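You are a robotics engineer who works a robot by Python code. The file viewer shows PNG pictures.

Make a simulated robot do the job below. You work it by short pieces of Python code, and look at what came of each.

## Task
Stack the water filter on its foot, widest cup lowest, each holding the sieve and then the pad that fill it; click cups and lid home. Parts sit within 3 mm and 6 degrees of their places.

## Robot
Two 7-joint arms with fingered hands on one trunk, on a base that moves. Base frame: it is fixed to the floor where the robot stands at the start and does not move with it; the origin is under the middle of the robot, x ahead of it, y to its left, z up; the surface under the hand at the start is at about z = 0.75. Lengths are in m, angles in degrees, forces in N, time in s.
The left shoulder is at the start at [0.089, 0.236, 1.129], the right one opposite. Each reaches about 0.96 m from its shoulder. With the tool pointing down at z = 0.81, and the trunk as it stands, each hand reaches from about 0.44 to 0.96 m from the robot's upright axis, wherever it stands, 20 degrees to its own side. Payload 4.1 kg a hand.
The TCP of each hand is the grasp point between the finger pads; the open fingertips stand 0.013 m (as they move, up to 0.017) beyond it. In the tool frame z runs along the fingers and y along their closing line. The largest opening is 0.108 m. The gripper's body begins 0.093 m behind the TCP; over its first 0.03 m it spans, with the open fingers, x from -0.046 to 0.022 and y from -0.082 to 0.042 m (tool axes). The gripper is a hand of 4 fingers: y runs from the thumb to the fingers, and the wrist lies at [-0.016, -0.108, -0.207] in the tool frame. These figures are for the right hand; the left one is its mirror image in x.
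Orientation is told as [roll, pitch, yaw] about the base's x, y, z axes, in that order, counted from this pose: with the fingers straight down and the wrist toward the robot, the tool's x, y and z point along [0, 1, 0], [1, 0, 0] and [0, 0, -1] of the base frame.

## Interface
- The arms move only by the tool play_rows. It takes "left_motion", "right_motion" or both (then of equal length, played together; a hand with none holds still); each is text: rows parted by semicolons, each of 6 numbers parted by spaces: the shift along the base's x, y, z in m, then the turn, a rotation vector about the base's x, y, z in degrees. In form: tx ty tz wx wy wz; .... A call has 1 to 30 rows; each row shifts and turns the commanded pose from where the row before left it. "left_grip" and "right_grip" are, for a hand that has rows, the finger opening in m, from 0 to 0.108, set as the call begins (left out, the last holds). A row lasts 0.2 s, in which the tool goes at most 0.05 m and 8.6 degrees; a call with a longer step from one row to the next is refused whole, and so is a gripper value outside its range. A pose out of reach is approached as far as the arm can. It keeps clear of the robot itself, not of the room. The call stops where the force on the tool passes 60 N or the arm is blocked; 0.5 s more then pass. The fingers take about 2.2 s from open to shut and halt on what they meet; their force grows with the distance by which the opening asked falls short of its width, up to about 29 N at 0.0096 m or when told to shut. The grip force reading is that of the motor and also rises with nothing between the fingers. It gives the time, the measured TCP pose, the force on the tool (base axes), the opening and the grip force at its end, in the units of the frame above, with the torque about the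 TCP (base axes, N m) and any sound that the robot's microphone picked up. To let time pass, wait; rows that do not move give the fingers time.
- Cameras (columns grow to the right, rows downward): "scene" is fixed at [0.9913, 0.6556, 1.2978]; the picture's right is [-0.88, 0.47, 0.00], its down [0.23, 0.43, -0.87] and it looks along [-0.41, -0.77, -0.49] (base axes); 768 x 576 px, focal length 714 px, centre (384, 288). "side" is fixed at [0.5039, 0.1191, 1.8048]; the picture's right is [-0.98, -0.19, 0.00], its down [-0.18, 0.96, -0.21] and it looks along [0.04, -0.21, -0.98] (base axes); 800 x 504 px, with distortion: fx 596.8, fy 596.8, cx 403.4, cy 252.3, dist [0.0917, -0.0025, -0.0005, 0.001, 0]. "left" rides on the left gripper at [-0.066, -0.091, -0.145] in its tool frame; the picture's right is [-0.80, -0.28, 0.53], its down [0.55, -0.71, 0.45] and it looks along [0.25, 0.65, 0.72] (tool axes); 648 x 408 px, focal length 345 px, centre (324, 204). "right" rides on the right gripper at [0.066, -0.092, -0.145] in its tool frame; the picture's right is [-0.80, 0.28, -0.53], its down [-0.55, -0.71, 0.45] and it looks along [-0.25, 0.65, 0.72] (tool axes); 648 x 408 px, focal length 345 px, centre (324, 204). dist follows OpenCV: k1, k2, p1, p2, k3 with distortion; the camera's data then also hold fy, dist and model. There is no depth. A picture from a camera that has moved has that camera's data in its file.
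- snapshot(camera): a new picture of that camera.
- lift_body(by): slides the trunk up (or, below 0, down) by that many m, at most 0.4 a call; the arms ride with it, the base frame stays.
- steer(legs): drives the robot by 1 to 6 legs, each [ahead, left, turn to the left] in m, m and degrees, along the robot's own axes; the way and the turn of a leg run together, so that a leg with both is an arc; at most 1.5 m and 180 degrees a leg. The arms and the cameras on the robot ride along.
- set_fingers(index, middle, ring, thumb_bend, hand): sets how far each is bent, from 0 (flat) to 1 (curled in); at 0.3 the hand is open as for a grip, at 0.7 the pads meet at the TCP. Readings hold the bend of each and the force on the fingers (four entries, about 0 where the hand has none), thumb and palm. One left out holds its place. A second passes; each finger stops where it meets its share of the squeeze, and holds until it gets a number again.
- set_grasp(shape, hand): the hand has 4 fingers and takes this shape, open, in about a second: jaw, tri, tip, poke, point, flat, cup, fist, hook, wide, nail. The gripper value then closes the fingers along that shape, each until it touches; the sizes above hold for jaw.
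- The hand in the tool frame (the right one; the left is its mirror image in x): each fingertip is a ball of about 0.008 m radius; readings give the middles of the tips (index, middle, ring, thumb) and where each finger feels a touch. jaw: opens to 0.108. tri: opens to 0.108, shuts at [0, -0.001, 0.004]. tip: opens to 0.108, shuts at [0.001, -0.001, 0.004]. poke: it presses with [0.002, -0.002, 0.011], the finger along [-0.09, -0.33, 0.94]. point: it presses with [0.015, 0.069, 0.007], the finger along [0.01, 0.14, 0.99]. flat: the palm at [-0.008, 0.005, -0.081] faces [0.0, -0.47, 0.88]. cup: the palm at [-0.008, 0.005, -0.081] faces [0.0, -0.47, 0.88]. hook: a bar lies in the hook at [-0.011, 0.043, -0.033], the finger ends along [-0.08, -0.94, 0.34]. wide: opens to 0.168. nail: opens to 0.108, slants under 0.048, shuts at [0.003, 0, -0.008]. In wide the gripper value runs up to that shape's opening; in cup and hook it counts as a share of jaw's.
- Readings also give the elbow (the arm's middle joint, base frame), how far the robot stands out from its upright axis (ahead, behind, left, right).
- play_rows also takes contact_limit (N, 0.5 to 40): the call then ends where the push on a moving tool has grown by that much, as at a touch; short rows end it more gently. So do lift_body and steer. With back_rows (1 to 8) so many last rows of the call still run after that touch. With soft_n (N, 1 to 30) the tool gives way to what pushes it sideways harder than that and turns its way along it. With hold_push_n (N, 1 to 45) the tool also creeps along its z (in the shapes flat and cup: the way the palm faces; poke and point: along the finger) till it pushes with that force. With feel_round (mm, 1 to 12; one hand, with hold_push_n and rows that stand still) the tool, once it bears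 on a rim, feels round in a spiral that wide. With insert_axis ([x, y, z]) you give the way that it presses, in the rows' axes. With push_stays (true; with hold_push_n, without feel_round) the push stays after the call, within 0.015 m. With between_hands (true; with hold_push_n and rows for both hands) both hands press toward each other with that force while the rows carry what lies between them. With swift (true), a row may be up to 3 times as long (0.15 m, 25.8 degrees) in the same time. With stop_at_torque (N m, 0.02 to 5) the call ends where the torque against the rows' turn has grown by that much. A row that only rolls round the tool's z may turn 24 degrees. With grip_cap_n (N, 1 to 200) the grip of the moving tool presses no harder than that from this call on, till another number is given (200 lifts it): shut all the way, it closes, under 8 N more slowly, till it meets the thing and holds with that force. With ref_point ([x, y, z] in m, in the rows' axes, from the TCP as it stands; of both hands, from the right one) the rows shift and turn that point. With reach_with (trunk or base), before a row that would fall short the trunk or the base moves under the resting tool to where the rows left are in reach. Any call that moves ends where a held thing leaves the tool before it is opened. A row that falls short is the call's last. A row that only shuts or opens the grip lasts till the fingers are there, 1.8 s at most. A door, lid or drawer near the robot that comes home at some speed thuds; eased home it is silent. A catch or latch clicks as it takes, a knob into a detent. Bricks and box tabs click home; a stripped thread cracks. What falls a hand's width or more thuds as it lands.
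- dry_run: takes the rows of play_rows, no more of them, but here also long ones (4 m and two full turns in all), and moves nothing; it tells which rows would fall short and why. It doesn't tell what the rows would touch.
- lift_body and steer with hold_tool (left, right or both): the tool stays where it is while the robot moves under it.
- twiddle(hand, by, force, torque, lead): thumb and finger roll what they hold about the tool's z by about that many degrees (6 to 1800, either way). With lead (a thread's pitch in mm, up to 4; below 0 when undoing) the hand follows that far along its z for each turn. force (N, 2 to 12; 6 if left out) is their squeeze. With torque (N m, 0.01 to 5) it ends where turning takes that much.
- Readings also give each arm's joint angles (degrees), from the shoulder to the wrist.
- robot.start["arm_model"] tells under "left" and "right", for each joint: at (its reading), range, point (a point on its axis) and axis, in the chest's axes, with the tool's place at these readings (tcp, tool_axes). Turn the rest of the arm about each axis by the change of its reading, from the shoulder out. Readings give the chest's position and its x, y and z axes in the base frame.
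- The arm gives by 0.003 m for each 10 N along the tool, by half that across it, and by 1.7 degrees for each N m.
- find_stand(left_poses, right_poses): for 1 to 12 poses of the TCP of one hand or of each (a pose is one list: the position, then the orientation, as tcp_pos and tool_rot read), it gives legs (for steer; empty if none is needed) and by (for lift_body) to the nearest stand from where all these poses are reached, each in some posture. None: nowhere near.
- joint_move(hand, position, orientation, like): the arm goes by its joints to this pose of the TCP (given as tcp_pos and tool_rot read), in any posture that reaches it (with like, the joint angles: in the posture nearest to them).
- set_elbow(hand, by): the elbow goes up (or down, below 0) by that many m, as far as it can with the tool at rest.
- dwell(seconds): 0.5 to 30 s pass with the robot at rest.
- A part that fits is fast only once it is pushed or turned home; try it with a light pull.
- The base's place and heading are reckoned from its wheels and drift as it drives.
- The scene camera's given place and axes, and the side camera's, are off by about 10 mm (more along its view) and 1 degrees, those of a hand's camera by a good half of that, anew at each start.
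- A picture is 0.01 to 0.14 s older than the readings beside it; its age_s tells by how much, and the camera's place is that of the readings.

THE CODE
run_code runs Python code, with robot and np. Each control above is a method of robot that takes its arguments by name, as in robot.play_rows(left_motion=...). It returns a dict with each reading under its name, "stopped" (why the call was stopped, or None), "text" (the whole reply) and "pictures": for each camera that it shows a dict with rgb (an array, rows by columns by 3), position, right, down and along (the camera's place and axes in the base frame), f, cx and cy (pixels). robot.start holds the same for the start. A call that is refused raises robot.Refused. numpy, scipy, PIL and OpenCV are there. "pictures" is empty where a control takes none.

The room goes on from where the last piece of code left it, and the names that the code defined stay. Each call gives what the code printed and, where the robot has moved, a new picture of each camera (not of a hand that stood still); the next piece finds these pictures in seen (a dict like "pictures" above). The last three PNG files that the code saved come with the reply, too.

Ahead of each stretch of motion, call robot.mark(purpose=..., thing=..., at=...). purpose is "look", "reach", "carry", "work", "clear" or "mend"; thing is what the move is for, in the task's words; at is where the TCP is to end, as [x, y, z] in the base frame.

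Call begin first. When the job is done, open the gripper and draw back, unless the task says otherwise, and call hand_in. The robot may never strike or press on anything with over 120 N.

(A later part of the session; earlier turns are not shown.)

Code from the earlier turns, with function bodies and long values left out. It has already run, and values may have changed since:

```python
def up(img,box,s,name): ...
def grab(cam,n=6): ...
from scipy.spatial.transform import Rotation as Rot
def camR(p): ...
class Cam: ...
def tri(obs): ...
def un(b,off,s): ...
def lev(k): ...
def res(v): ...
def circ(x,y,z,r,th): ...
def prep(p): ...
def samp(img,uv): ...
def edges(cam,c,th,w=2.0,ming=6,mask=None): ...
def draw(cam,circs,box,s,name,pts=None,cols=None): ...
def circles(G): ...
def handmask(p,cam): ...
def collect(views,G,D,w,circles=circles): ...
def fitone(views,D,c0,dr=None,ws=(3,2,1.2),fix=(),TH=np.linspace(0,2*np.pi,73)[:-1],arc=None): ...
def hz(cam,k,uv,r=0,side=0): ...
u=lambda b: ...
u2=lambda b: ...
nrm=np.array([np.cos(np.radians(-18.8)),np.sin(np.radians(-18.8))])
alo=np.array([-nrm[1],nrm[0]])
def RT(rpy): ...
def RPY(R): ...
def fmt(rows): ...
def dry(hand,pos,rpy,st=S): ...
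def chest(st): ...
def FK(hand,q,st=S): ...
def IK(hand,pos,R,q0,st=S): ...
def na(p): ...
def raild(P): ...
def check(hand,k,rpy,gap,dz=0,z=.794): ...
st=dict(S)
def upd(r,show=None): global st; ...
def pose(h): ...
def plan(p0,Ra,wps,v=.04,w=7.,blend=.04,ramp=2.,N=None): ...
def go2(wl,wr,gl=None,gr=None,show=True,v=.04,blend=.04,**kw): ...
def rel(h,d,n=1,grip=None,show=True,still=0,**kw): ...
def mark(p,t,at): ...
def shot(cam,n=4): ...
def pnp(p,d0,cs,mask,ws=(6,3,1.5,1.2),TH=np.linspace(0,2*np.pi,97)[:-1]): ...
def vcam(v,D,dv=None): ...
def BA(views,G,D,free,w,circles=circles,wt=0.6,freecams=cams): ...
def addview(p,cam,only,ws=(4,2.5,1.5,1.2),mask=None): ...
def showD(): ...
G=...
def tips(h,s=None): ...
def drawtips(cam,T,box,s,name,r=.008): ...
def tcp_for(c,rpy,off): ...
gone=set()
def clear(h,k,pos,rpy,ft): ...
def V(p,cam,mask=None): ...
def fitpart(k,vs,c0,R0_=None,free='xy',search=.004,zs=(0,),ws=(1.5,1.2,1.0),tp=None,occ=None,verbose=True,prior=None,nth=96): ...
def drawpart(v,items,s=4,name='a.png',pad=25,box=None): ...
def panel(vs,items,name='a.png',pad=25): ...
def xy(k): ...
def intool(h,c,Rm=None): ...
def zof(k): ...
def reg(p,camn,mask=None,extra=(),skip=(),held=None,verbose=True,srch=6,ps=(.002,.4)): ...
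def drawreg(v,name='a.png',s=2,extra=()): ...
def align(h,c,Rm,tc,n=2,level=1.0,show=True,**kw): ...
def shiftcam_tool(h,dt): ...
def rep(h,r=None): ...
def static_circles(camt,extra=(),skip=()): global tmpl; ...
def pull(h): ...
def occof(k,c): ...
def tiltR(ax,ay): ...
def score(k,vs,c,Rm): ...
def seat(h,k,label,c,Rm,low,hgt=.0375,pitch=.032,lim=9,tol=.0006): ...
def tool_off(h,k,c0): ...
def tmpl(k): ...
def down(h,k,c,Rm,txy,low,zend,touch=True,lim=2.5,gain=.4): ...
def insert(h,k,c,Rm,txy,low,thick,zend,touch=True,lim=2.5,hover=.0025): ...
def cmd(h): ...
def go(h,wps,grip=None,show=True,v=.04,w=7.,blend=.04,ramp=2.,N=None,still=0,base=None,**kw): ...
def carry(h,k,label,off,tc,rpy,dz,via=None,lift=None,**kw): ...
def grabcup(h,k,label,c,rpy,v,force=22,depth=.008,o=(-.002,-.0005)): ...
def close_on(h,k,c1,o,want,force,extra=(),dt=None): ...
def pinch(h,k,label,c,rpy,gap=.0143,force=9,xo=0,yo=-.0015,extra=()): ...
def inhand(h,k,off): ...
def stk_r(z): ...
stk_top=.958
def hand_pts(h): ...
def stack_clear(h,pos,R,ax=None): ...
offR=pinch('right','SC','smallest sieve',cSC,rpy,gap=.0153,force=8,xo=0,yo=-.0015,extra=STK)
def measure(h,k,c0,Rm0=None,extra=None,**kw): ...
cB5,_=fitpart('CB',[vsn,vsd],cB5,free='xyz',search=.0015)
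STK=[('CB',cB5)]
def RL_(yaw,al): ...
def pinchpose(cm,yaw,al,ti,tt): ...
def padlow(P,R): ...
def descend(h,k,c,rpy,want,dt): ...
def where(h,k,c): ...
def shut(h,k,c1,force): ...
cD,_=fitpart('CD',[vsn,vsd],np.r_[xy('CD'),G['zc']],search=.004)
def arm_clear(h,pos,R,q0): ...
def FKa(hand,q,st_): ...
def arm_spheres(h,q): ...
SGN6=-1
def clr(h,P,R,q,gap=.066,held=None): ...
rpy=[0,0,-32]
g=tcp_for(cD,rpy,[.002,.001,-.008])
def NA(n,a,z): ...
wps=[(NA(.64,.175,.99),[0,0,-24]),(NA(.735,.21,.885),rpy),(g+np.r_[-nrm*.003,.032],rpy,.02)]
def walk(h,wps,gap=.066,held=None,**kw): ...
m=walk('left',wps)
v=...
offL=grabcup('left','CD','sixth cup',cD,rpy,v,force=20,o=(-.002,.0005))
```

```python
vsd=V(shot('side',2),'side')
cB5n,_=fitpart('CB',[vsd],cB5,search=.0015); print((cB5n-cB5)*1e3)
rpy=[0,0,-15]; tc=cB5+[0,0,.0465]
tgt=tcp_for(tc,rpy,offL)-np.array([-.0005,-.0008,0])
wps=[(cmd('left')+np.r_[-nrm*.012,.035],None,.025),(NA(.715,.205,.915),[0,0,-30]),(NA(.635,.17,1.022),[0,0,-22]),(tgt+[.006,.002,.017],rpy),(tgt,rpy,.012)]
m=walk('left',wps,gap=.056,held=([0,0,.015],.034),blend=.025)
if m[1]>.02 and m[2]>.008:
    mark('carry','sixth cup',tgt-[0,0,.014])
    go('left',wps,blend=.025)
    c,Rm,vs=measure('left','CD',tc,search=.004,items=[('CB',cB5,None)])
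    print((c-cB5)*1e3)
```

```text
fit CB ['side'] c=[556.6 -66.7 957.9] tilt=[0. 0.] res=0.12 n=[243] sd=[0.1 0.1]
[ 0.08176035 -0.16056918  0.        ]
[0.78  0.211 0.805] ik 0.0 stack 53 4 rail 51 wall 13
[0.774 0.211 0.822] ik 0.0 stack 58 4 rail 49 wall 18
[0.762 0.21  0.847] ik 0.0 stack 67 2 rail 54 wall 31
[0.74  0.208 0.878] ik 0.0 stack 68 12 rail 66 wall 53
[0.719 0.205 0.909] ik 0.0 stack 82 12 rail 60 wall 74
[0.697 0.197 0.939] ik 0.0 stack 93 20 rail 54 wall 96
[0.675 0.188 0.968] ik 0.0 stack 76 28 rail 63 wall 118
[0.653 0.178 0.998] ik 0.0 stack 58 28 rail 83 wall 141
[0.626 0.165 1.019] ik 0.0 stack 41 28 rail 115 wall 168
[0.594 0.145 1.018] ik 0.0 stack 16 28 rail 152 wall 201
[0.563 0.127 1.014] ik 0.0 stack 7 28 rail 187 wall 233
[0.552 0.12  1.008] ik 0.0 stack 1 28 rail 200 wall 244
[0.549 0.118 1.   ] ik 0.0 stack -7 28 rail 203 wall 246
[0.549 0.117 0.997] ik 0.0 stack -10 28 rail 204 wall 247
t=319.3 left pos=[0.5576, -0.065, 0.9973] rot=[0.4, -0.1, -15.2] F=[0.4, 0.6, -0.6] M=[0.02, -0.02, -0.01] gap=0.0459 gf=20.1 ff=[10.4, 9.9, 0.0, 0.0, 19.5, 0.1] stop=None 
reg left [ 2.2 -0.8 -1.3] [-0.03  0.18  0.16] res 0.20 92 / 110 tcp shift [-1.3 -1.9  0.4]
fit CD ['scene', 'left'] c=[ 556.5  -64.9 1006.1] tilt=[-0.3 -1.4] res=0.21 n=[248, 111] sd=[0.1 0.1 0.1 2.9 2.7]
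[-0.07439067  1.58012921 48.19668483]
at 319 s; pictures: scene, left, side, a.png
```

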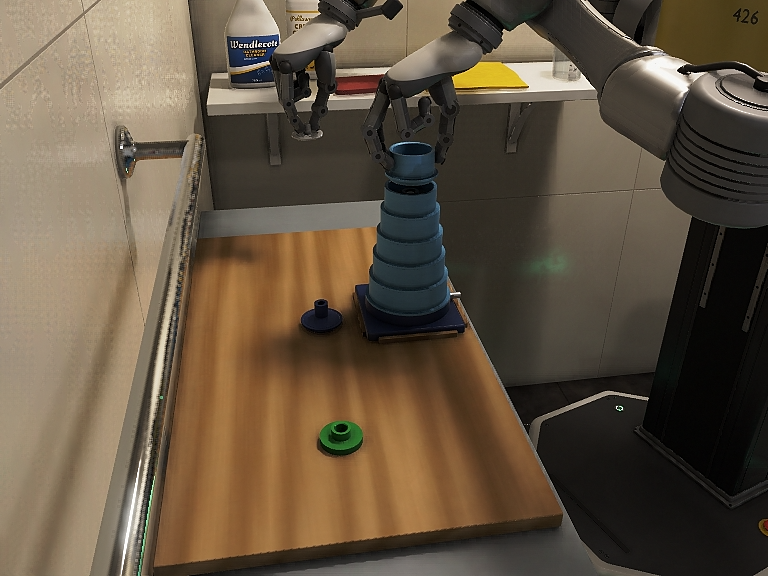

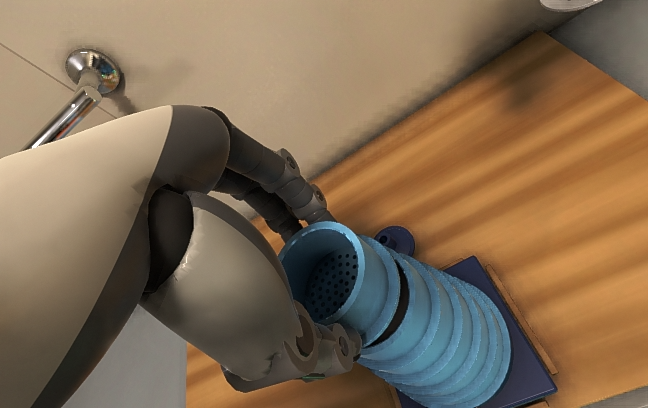

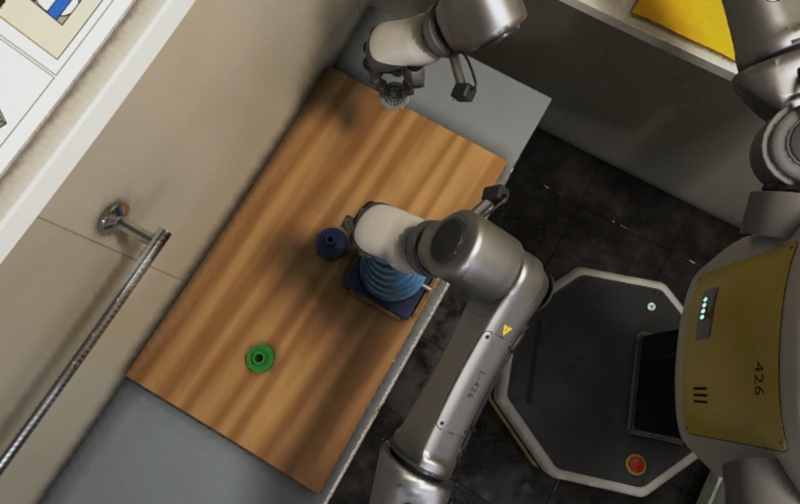

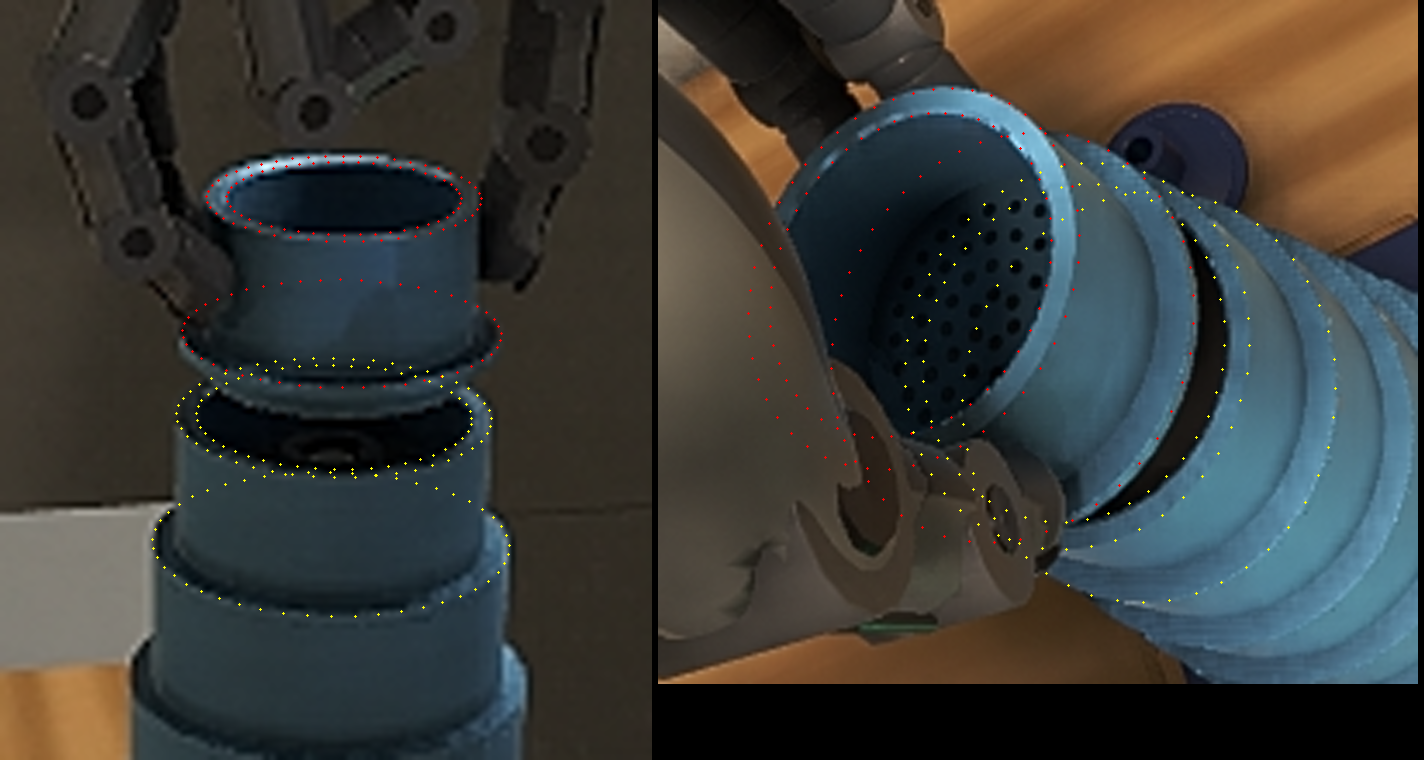

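```python
c,Rm,heard=seat('left','CD','sixth cup',c,Rm,STK[-1])
if heard and 'snap' in str(heard):
    held=pull('left')
    c,Rm,vs=measure('left','CD',c,search=.0015,items=[('CB',cB5,None)]); print((c-cB5)*1e3)
```

```text
t=320.4 left pos=[0.5568, -0.0663, 0.9894] rot=[-1.1, -0.1, -15.2] F=[1.3, -0.6, 0.8] M=[0.05, 0.01, 0.01] gap=0.0459 gf=20.1 ff=[10.5, 10.0, 0.0, 0.0, 19.7, 0.1] stop=None 
reg left [ 1.3 -0.1 -0.9] [-0.11  0.22  0.11] res 0.20 84 / 88 tcp shift [-0.7 -0.9  0.4]
fit CD ['scene', 'left'] c=[556.5 -66.6 997.1] tilt=[ 0.3 -0.1] res=0.23 n=[224, 120] sd=[0.1 0.1 0.1 3.  2.7]
  err [-0.  -0.1 39.2]
t=323.1 left pos=[0.5567, -0.0674, 0.981] rot=[-1.0, -0.1, -15.1] F=[-1.0, 2.3, 0.7] M=[0.0, -0.01, 0.01] gap=0.0458 gf=19.4 ff=[9.9, 9.9, 0.1, 0.0, 19.6, 0.0] stop=stopped in row 10 (left hand): the force on the tool changed by as much as  {'heard': 'snap'}
reg left [ 2.  -0.2 -1. ] [-0.1   0.01  0.13] res 0.12 70 / 72 tcp shift [-1.4 -1.9 -0.1]
fit CD ['scene', 'left'] c=[556.6 -66.6 989.6] tilt=[ 0.3 -0.2] res=0.22 n=[224, 121] sd=[0.1 0.1 0.1 2.9 2.8]
  seated [ 0.1 -0.1 31.7] heard snap
t=324.4 left pos=[0.5558, -0.066, 0.9806] rot=[-1.1, -0.1, -15.2] F=[-1.0, -1.5, -1.4] M=[-0.03, -0.05, 0.03] gap=0.0459 gf=20.2 ff=[10.8, 10.4, 0.1, 0.0, 20.2, 0.0] stop=stopped in row 4 (left hand): the force on the tool changed by as much as w 
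  pull: rose -0.4 mm; stopped: True
reg left [ 1.6 -0.6 -1.5] [0.   0.12 0.1 ] res 0.14 67 / 70 tcp shift [-1.3 -1.4  0.7]
fit CD ['scene', 'left'] c=[556.4 -66.5 989.6] tilt=[0.4 0.2] res=0.21 n=[224, 124] sd=[0.1 0.1 0.1 2.8 2.8]
[-0.09657889  0.05802289 31.66230025]
at 324 s; pictures: scene, left, side, a.png
```

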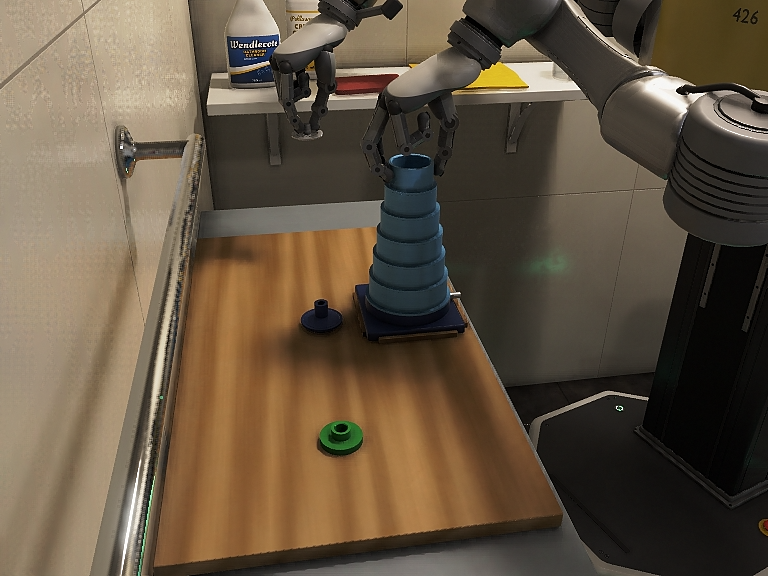

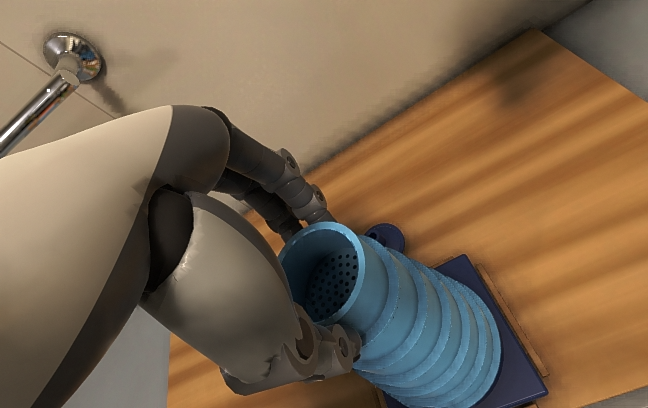

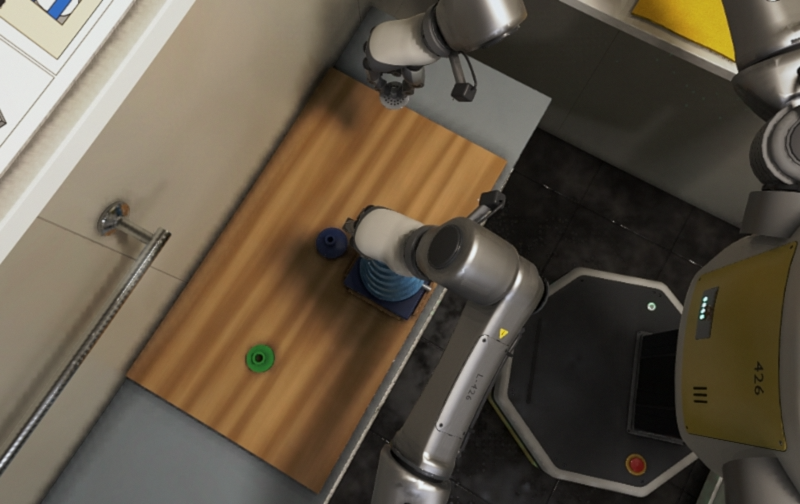

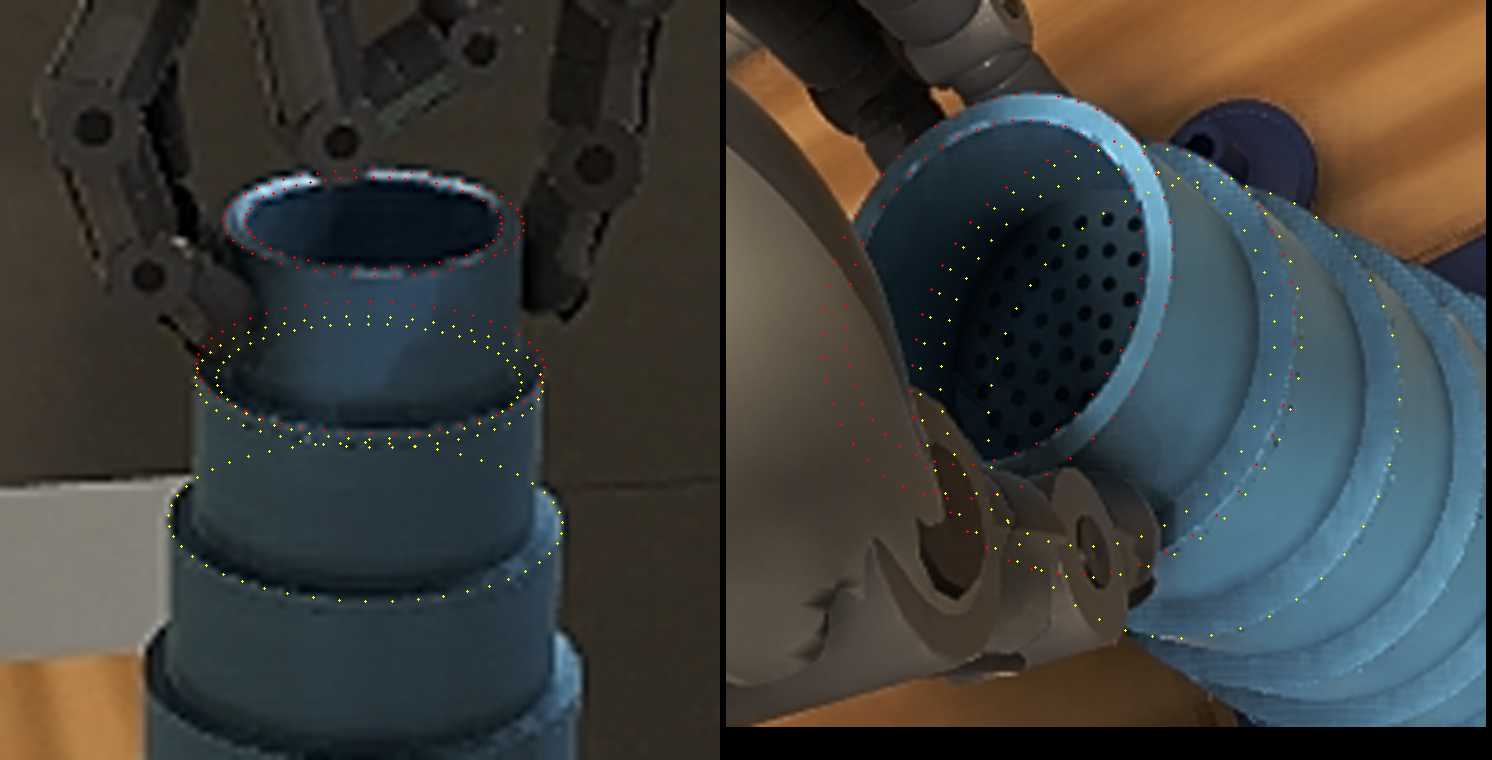

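```python
cD6=c.copy(); STK=[('CD',cD6)]; stk_top=.99
p,R=pose('left')
mark('clear','sixth cup',p+[0,0,.038])
rel('left',[0,0,0],n=1,grip=.070)
print(st['left_fingertips'],st['left_finger forces']); assert max(st['left_finger forces'])<1
go('left',[(cmd('left')+[0,0,.038],None,.02)])
vsn,vsd=V(shot('scene',2),'scene'),V(shot('side',2),'side')
vl=reg(shot('left',3),'left',extra=STK)
cD6,_=fitpart('CD',[vsn,vl],cD6,free='xyz',search=.0015); STK=[('CD',cD6)]
cG,_=fitpart('green',[vsn,vsd],np.r_[xy('green'),G['zp']],search=.003)
pR,RR=pose('right'); offR,RmR=tool_off('right','SC',pR+RR@offR); print(offR*1e3,st['right_finger forces'])
rpyL=[0,0,-15]; wantG=np.array([.0003,-.0012,.0138]); gG=tcp_for(cG,rpyL,wantG)
wl=[([.635,.03,1.01],[0,0,-15]),(gG+np.r_[-nrm*.012-alo*.008,.10],rpyL),(gG+[0,0,.042],rpyL,.025)]
m=walk('left',wl,gap=.04)
```

```text
t=326.1 left pos=[0.5561, -0.0664, 0.9807] rot=[-1.0, -0.1, -15.2] F=[0.1, 1.0, 0.6] M=[0.0, 0.01, 0.04] gap=0.0692 gf=0.1 ff=[0.0, 0.0, 0.1, 0.1, 0.1, 0.0] stop=None {'left_mean force': [0.08, -0.08, -0.4]}
[[-0.0099, 0.044, 0.0041], [0.0091, 0.042, 0.0041], [0.0269, -0.0084, -0.0603], [0.0048, -0.0434, 0.0029]] [0.0, 0.0, 0.1, 0.1, 0.1, 0.0]
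t=327.4 left pos=[0.5577, -0.0667, 1.0179] rot=[-1.0, -0.1, -15.2] F=[-0.3, -0.1, 0.2] M=[-0.02, 0.01, -0.02] gap=0.0692 gf=0.1 ff=[0.1, 0.0, 0.0, 0.0, 0.0, 0.1] stop=None 
reg left [ 1.8  0.6 -2. ] [0.02 0.08 0.  ] res 0.21 231 / 287 tcp shift [-2.5 -0.7  0.3]
fit CD ['scene', 'left'] c=[556.5 -66.5 989.6] tilt=[0. 0.] res=0.22 n=[240, 193] sd=[0.1 0.  0.1]
fit green ['scene', 'side'] c=[749.3 126.  777.7] tilt=[0. 0.] res=0.12 n=[316, 314] sd=[0.1 0.1]
fit SC ['scene', 'right'] c=[ 597.9 -300.   963.9] tilt=[-0.   1.5] res=0.23 n=[186, 122] sd=[0.1 0.1 0.1 5.  5.3]
[ 1.97709963  0.38822064 15.50002067] [7.3, 0.1, 0.0, 0.0, 7.5, 0.1]
[0.552 0.125 1.018] ik 0.0 stack 16 22 rail 197 wall 244
[0.563 0.153 1.016] ik 0.0 stack 18 26 rail 176 wall 233
[0.576 0.191 1.013] ik 0.0 stack 44 26 rail 151 wall 220
[0.59  0.227 1.006] ik 0.0 stack 78 26 rail 130 wall 205
[0.605 0.258 0.985] ik 0.0 stack 101 20 rail 115 wall 191
[0.62  0.284 0.959] ik 0.0 stack 108 12 rail 105 wall 176
[0.635 0.311 0.933] ik 0.0 stack 104 12 rail 100 wall 161
[0.649 0.336 0.907] ik 0.0 stack 110 12 rail 101 wall 147
[0.659 0.351 0.881] ik 0.0 stack 116 13 rail 111 wall 137
[0.665 0.357 0.858] ik 0.0 stack 115 13 rail 125 wall 131
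[0.669 0.36  0.84 ] ik 0.0 stack 115 13 rail 138 wall 127
[0.67  0.36  0.833] ik 0.0 stack 116 13 rail 143 wall 126
at 327 s; pictures: scene, left, side
```

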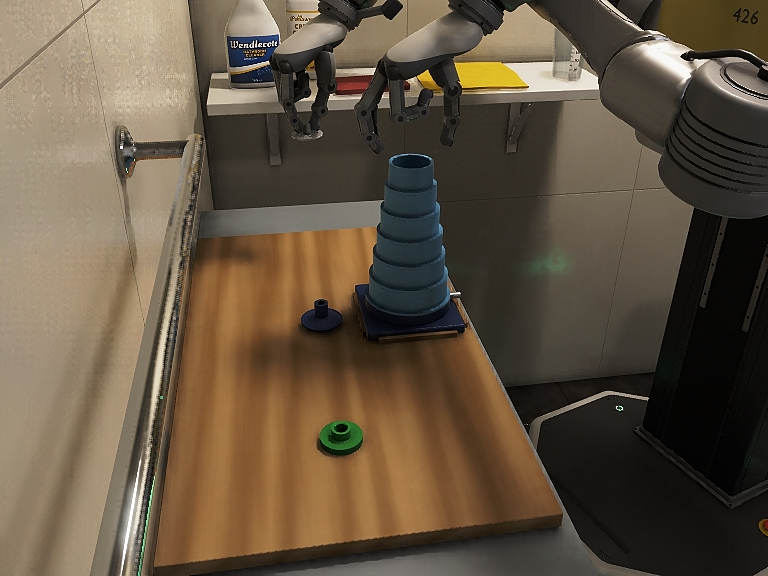

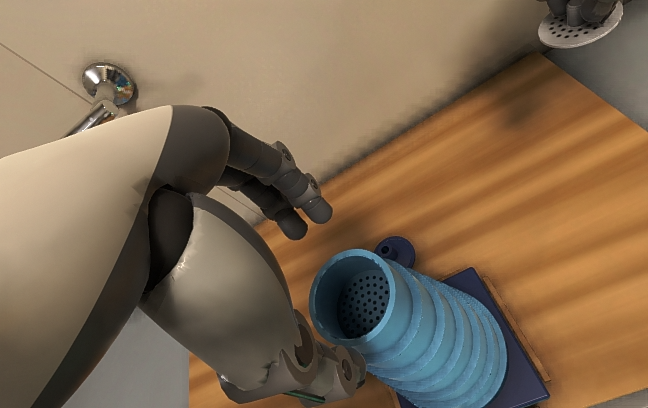

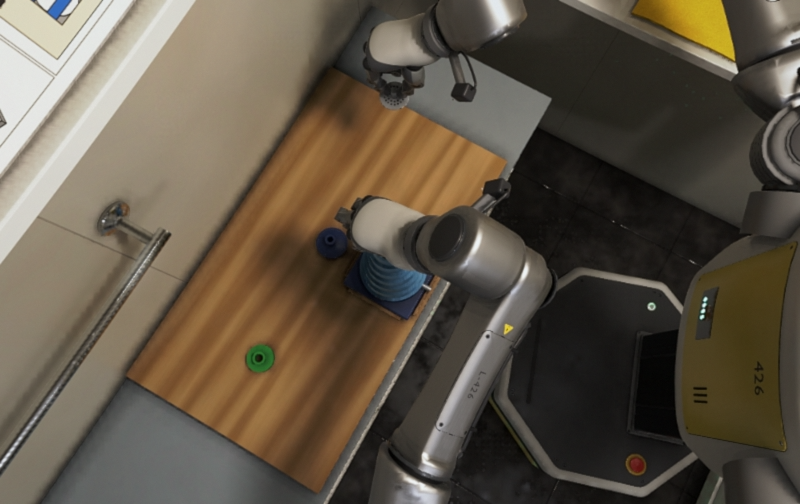

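```python
o,_=inhand('right','SC',np.array([.0001,-.0002,.0168])); offR=o
mark('reach','green pad',gG)
upd(robot.set_grasp(shape='tip',hand='left'),'left')
tc=cD6+[0,0,.012]; rpyR=[0,0,-5]
tgt=tcp_for(tc,rpyR,offR)-np.array([.0005,.0008,0])
wr=[([.58,-.20,1.035],[0,0,-3],.03),(tgt+[0,-.008,.017],rpyR,.03),(tgt,rpyR,.012)]
def based(h,w):
    d=pose(h)[0]-cmd(h); return [(np.array(x[0])+d,)+tuple(x[1:]) for x in w]
mark('carry','smallest sieve',tgt-[0,0,.022])
go2(based('left',wl),based('right',wr),gl=.034,blend=.035)
c,Rm,vs=measure('right','SC',tc,search=.004,items=[('CD',cD6,None)])
print((c-cD6)*1e3, st['right_finger forces'],st['right_fingertips'])
```

```text
in hand SC [ 0.4  2.2 17.9] [-0.7 -0.8] [7.3, 0.1, 0.0, 0.0, 7.5, 0.1]
t=328.3 left pos=[0.5578, -0.0665, 1.0184] rot=[-1.0, -0.1, -15.2] F=[0.7, 0.4, -0.1] M=[0.04, -0.01, 0.04] gap=0.1081 gf=0.0 ff=[0.1, 0.0, 0.0, 0.0, 0.1, 0.0] stop=None 
t=331.9 left pos=[0.7504, 0.1245, 0.8341] rot=[-0.1, -0.1, -14.9] F=[1.1, 0.2, -0.8] M=[-0.03, -0.02, -0.02] gap=0.0341 gf=0.0 ff=[0.1, 0.0, 0.0, 0.0, 0.0, 0.1] stop=None 
t=331.9 right pos=[0.5523, -0.0673, 1.0196] rot=[0.0, 0.0, -4.9] F=[0.4, 0.0, -0.7] M=[-0.02, 0.01, 0.01] gap=0.0089 gf=8.0 ff=[7.2, 0.0, 0.0, 0.1, 7.3, 0.0] stop=None 
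reg right [-1.  -0.5 -1.4] [-0.02 -0.14 -0.03] res 0.13 243 / 288 tcp shift [-0.5  1.2  0.9]
fit SC ['scene', 'right'] c=[ 553.9  -67.  1003.4] tilt=[-1.7 -3.5] res=0.23 n=[133, 162] sd=[0.1 0.1 0.1 5.2 5.6]
[-2.54334097 -0.54463541 13.72250369] [7.2, 0.0, 0.0, 0.1, 7.3, 0.0] [[0.0012, 0.0103, 0.0033], [-0.0094, -0.0021, -0.0645], [-0.0265, -0.0046, -0.0713], [0.0011, -0.0112, 0.003]]
at 332 s; pictures: scene, right, left, side, a.png
```

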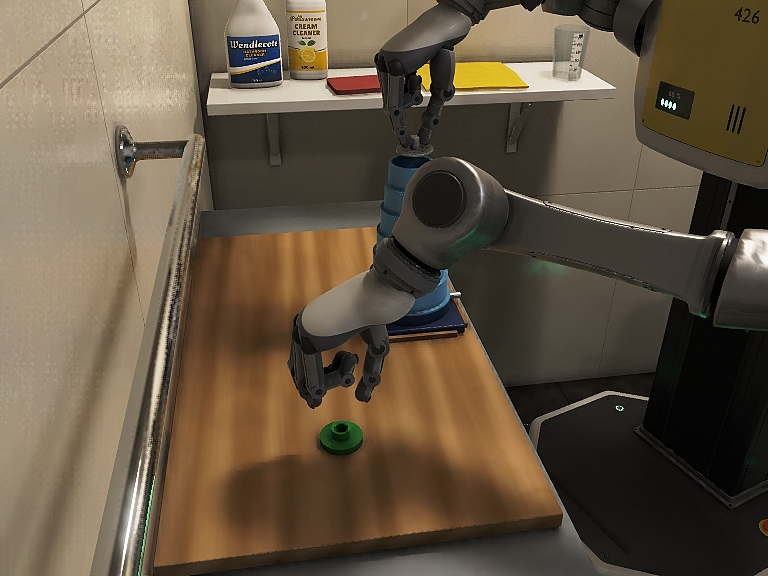

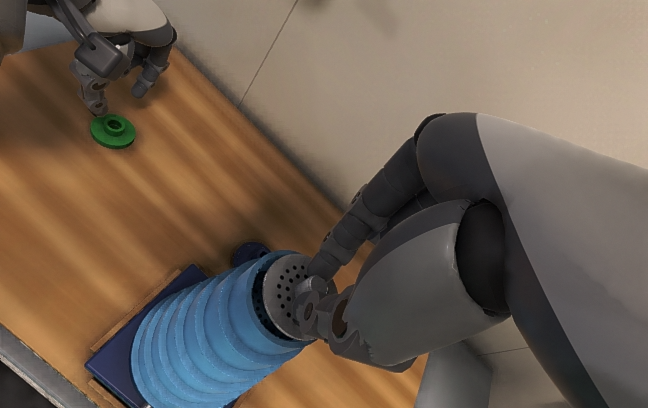

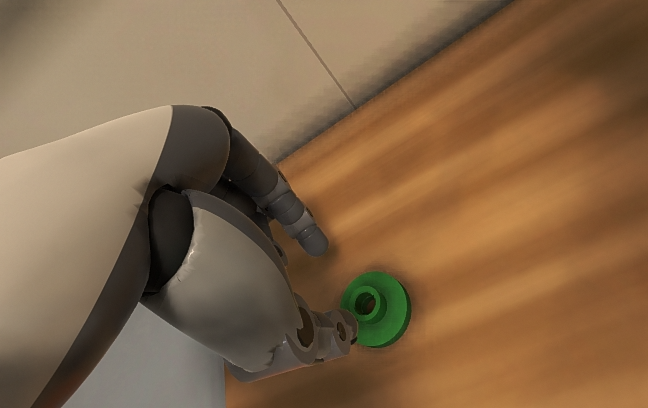

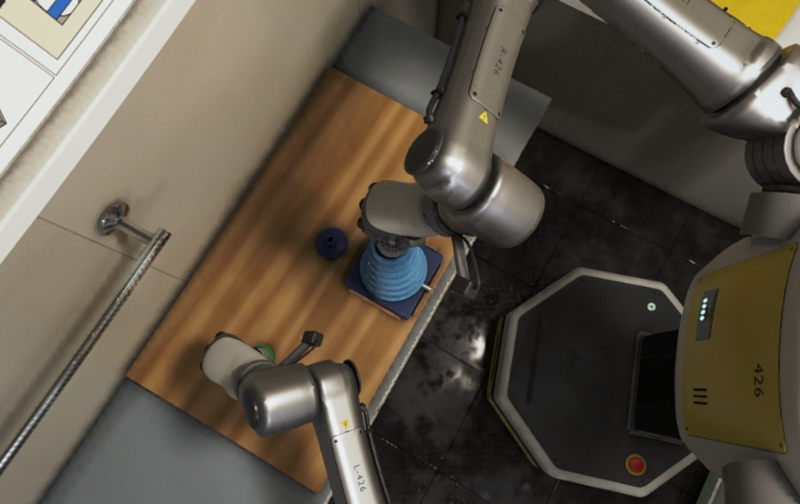

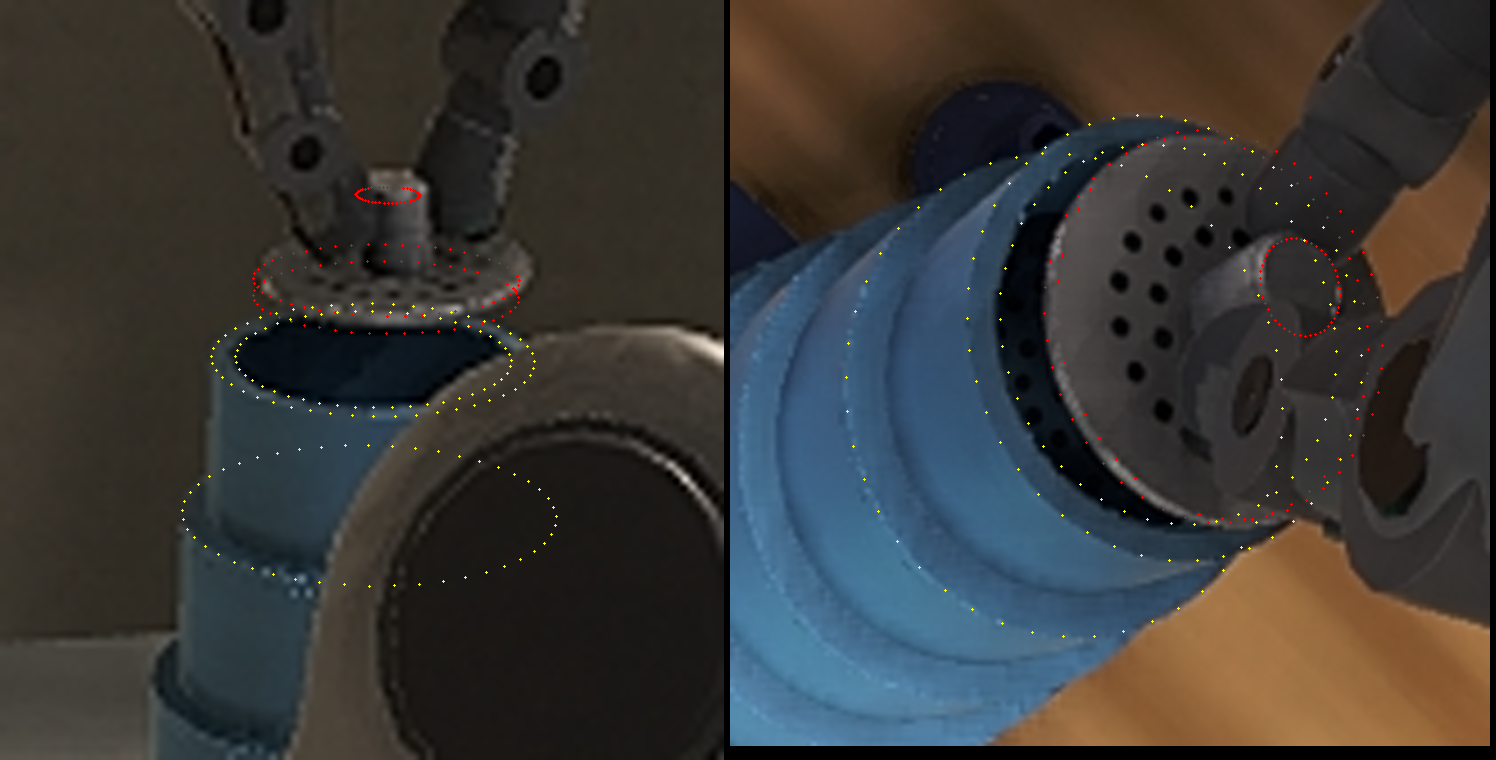

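```python
vl=V(shot('left',3),'left'); c1,_=fitpart('green',[vl],cG,search=.004)
dtL=np.r_[(cG-c1)[:2],0]; print(dtL*1e3)
mark('reach','green pad',gG)
o,c1,dt=descend('left','green',cG,rpyL,wantG,dtL)
if abs(o[0]-wantG[0])<.0011 and o[2]<.0152:
    offL=shut('left','green',c1,9)
```

```text
fit green ['left'] c=[751.3 126.6 777.7] tilt=[0. 0.] res=0.13 n=[291] sd=[0. 0.]
[-2.03002395 -0.6774248   0.        ]
  actual-cmd [-2.2 -2.3  0.2]
t=333.6 left pos=[0.7508, 0.1251, 0.7897] rot=[-0.1, 0.0, -14.8] F=[-1.4, -0.9, -0.9] M=[-0.02, 0.01, 0.02] gap=0.0341 gf=0.0 ff=[0.0, 0.1, 0.0, 0.0, 0.1, 0.0] stop=None 
reg: too few
fit green ['left'] c=[748.7 126.4 777.7] tilt=[0. 0.] res=0.23 n=[235] sd=[0. 0.]
  in tool [ 0.7 -2.3 12. ] actual-cmd in tool [-1.1 -0.2  1.4] [[0.0001, 0.0241, 0.0046], [0.0091, -0.0042, -0.0513], [0.0269, -0.0084, -0.0603], [0.0019, -0.0246, 0.0029]] [0.0, 0.1, 0.0, 0.0, 0.1, 0.0]
t=336.1 left pos=[0.7508, 0.1251, 0.7899] rot=[-0.1, -0.1, -14.8] F=[-0.3, -0.4, 1.2] M=[0.0, -0.03, -0.01] gap=0.0184 gf=9.3 ff=[6.8, 0.0, 0.1, 0.0, 7.1, 0.0] stop=None {'left_mean force': [0.02, 0.09, 0.31]}
   [[-0.0021, 0.0096, 0.0035], None, None, [0.0002, -0.0107, 0.0032]]
reg: too few
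fit green ['left'] c=[750.  124.8 777.7] tilt=[0. 0.] res=0.20 n=[216] sd=[0. 0.]
  in tool [-0.4 -0.8 12.2] actual-cmd in tool [-1.   0.2  1.3] [[-0.0009, 0.0152, 0.0047], [0.0086, -0.0019, -0.0625], [0.028, -0.0049, -0.0718], [-0.0002, -0.0163, 0.0029]] [6.8, 0.0, 0.1, 0.0, 7.1, 0.0]
at 336 s; pictures: scene, left, side
```

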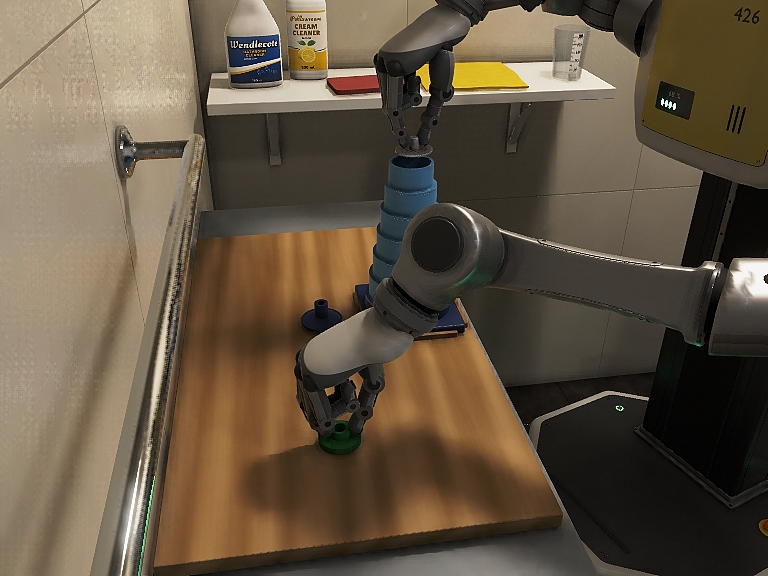

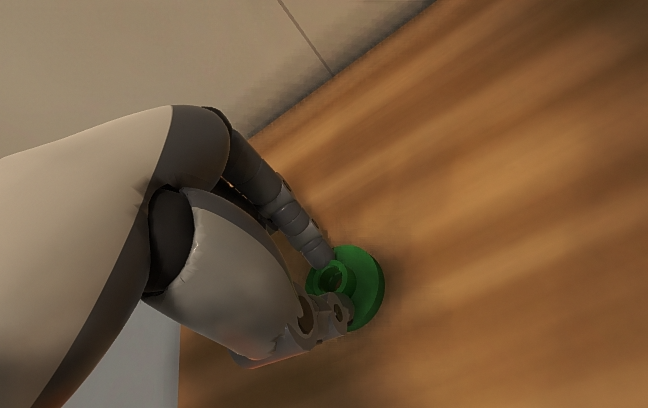

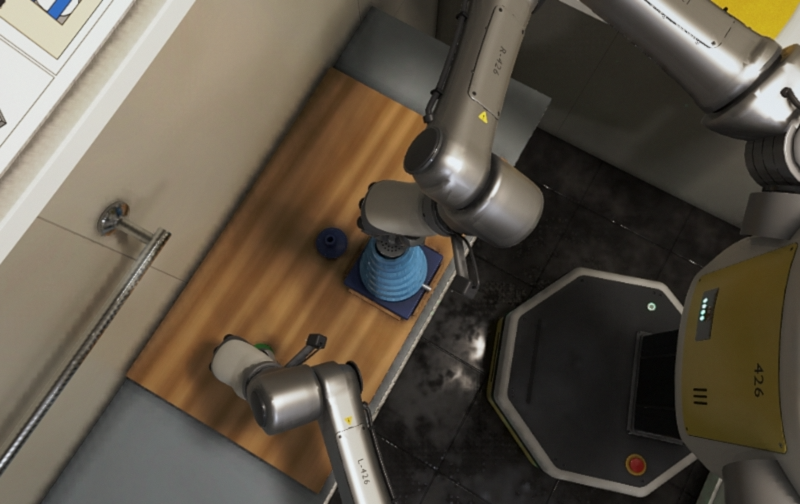

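```python
gone.add('green')
pR,RR=pose('right')
c,Rm,vs=measure('right','SC',np.array([.5525,-.066,1.0045]),search=.003,zs=(-.002,-.001,0,.001,.002),items=[('CD',cD6,None)])
print((c-cD6)*1e3,'in tool',RR.T@(c-pR-vs[1].get('dtcp',0))*1e3)
```

```text
reg right [-0.8 -1.3 -0.6] [ 0.   -0.07  0.01] res 0.13 134 / 171 tcp shift [0.4 1.3 0.7]
fit SC ['scene', 'right'] c=[ 553.2  -66.7 1005.3] tilt=[ 2.  -1.9] res=0.23 n=[218, 145] sd=[0.1 0.1 0.1 4.7 4.8]
[-3.25828218 -0.21001635 15.64502961] in tool [-0.31208812 -1.4218014  15.41381855]
at 336 s; pictures: a.png
```

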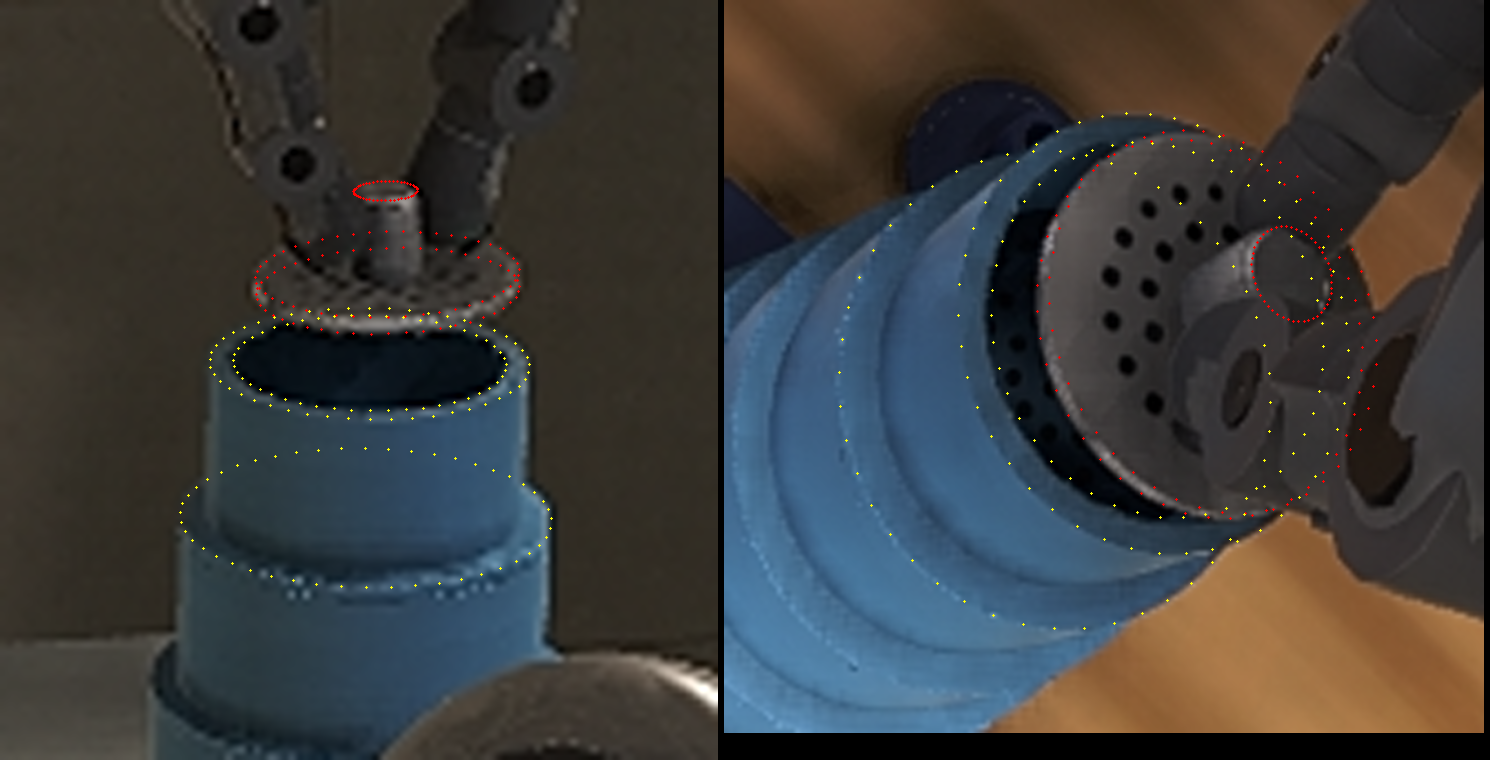

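```python
txy=cD6[:2].copy()
mark('carry','smallest sieve',pR+np.r_[txy-c[:2],cD6[2]-.0125-c[2]])
c,Rm,ok=insert('right','SC',c,Rm,txy,STK[-1],.003,cD6[2]-.0125,touch=False,lim=2.5)
print(ok,st['right_finger forces'],st['left_finger forces'])
```

```text
t=337.2 right pos=[0.5569, -0.0674, 1.0116] rot=[0.0, 0.0, -4.9] F=[-0.3, -0.4, -0.2] M=[0.01, -0.01, 0.03] gap=0.0089 gf=8.4 ff=[7.3, 0.1, 0.1, 0.1, 7.3, 0.1] stop=None 
reg right [-0.7 -0.4 -1.3] [-0.01 -0.13 -0.04] res 0.16 125 / 151 tcp shift [-0.6  0.9  1. ]
fit SC ['scene', 'right'] c=[556.3 -65.9 995.4] tilt=[ 1.3 -1.8] res=0.23 n=[198, 148] sd=[0.1 0.1 0.1 4.8 5.2]
  err [-0.2  0.6] above 2.8
t=338.7 right pos=[0.5574, -0.0667, 0.991] rot=[-0.1, -0.1, -4.8] F=[0.3, 0.1, -0.7] M=[-0.04, 0.01, 0.02] gap=0.0089 gf=7.8 ff=[7.3, 0.1, 0.0, 0.0, 7.4, 0.1] stop=None 
reg right [-0.9 -0.6 -1.2] [ 0.12 -0.1   0.02] res 0.20 110 / 151 tcp shift [-0.7  1.   0.7]
fit SC ['scene', 'right'] c=[556.6 -66.4 975.8] tilt=[-0.9 -0.6] res=0.21 n=[94, 78] sd=[0.1 0.1 0.1 8.3 8.9]
  err [  0.1   0.1 -13.9] to go -1.4 [[0.0012, 0.0103, 0.0033], [-0.0094, -0.0021, -0.0645], [-0.0265, -0.0046, -0.0713], [0.0011, -0.0112, 0.003]] [[0.0013, 0.006, 0.0039], None, None, [0.0005, -0.0053, 0.003]]
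True [7.3, 0.1, 0.0, 0.0, 7.4, 0.1] [7.0, 0.0, 0.0, 0.0, 7.3, 0.0]
at 339 s; pictures: scene, right, side, a.png
```

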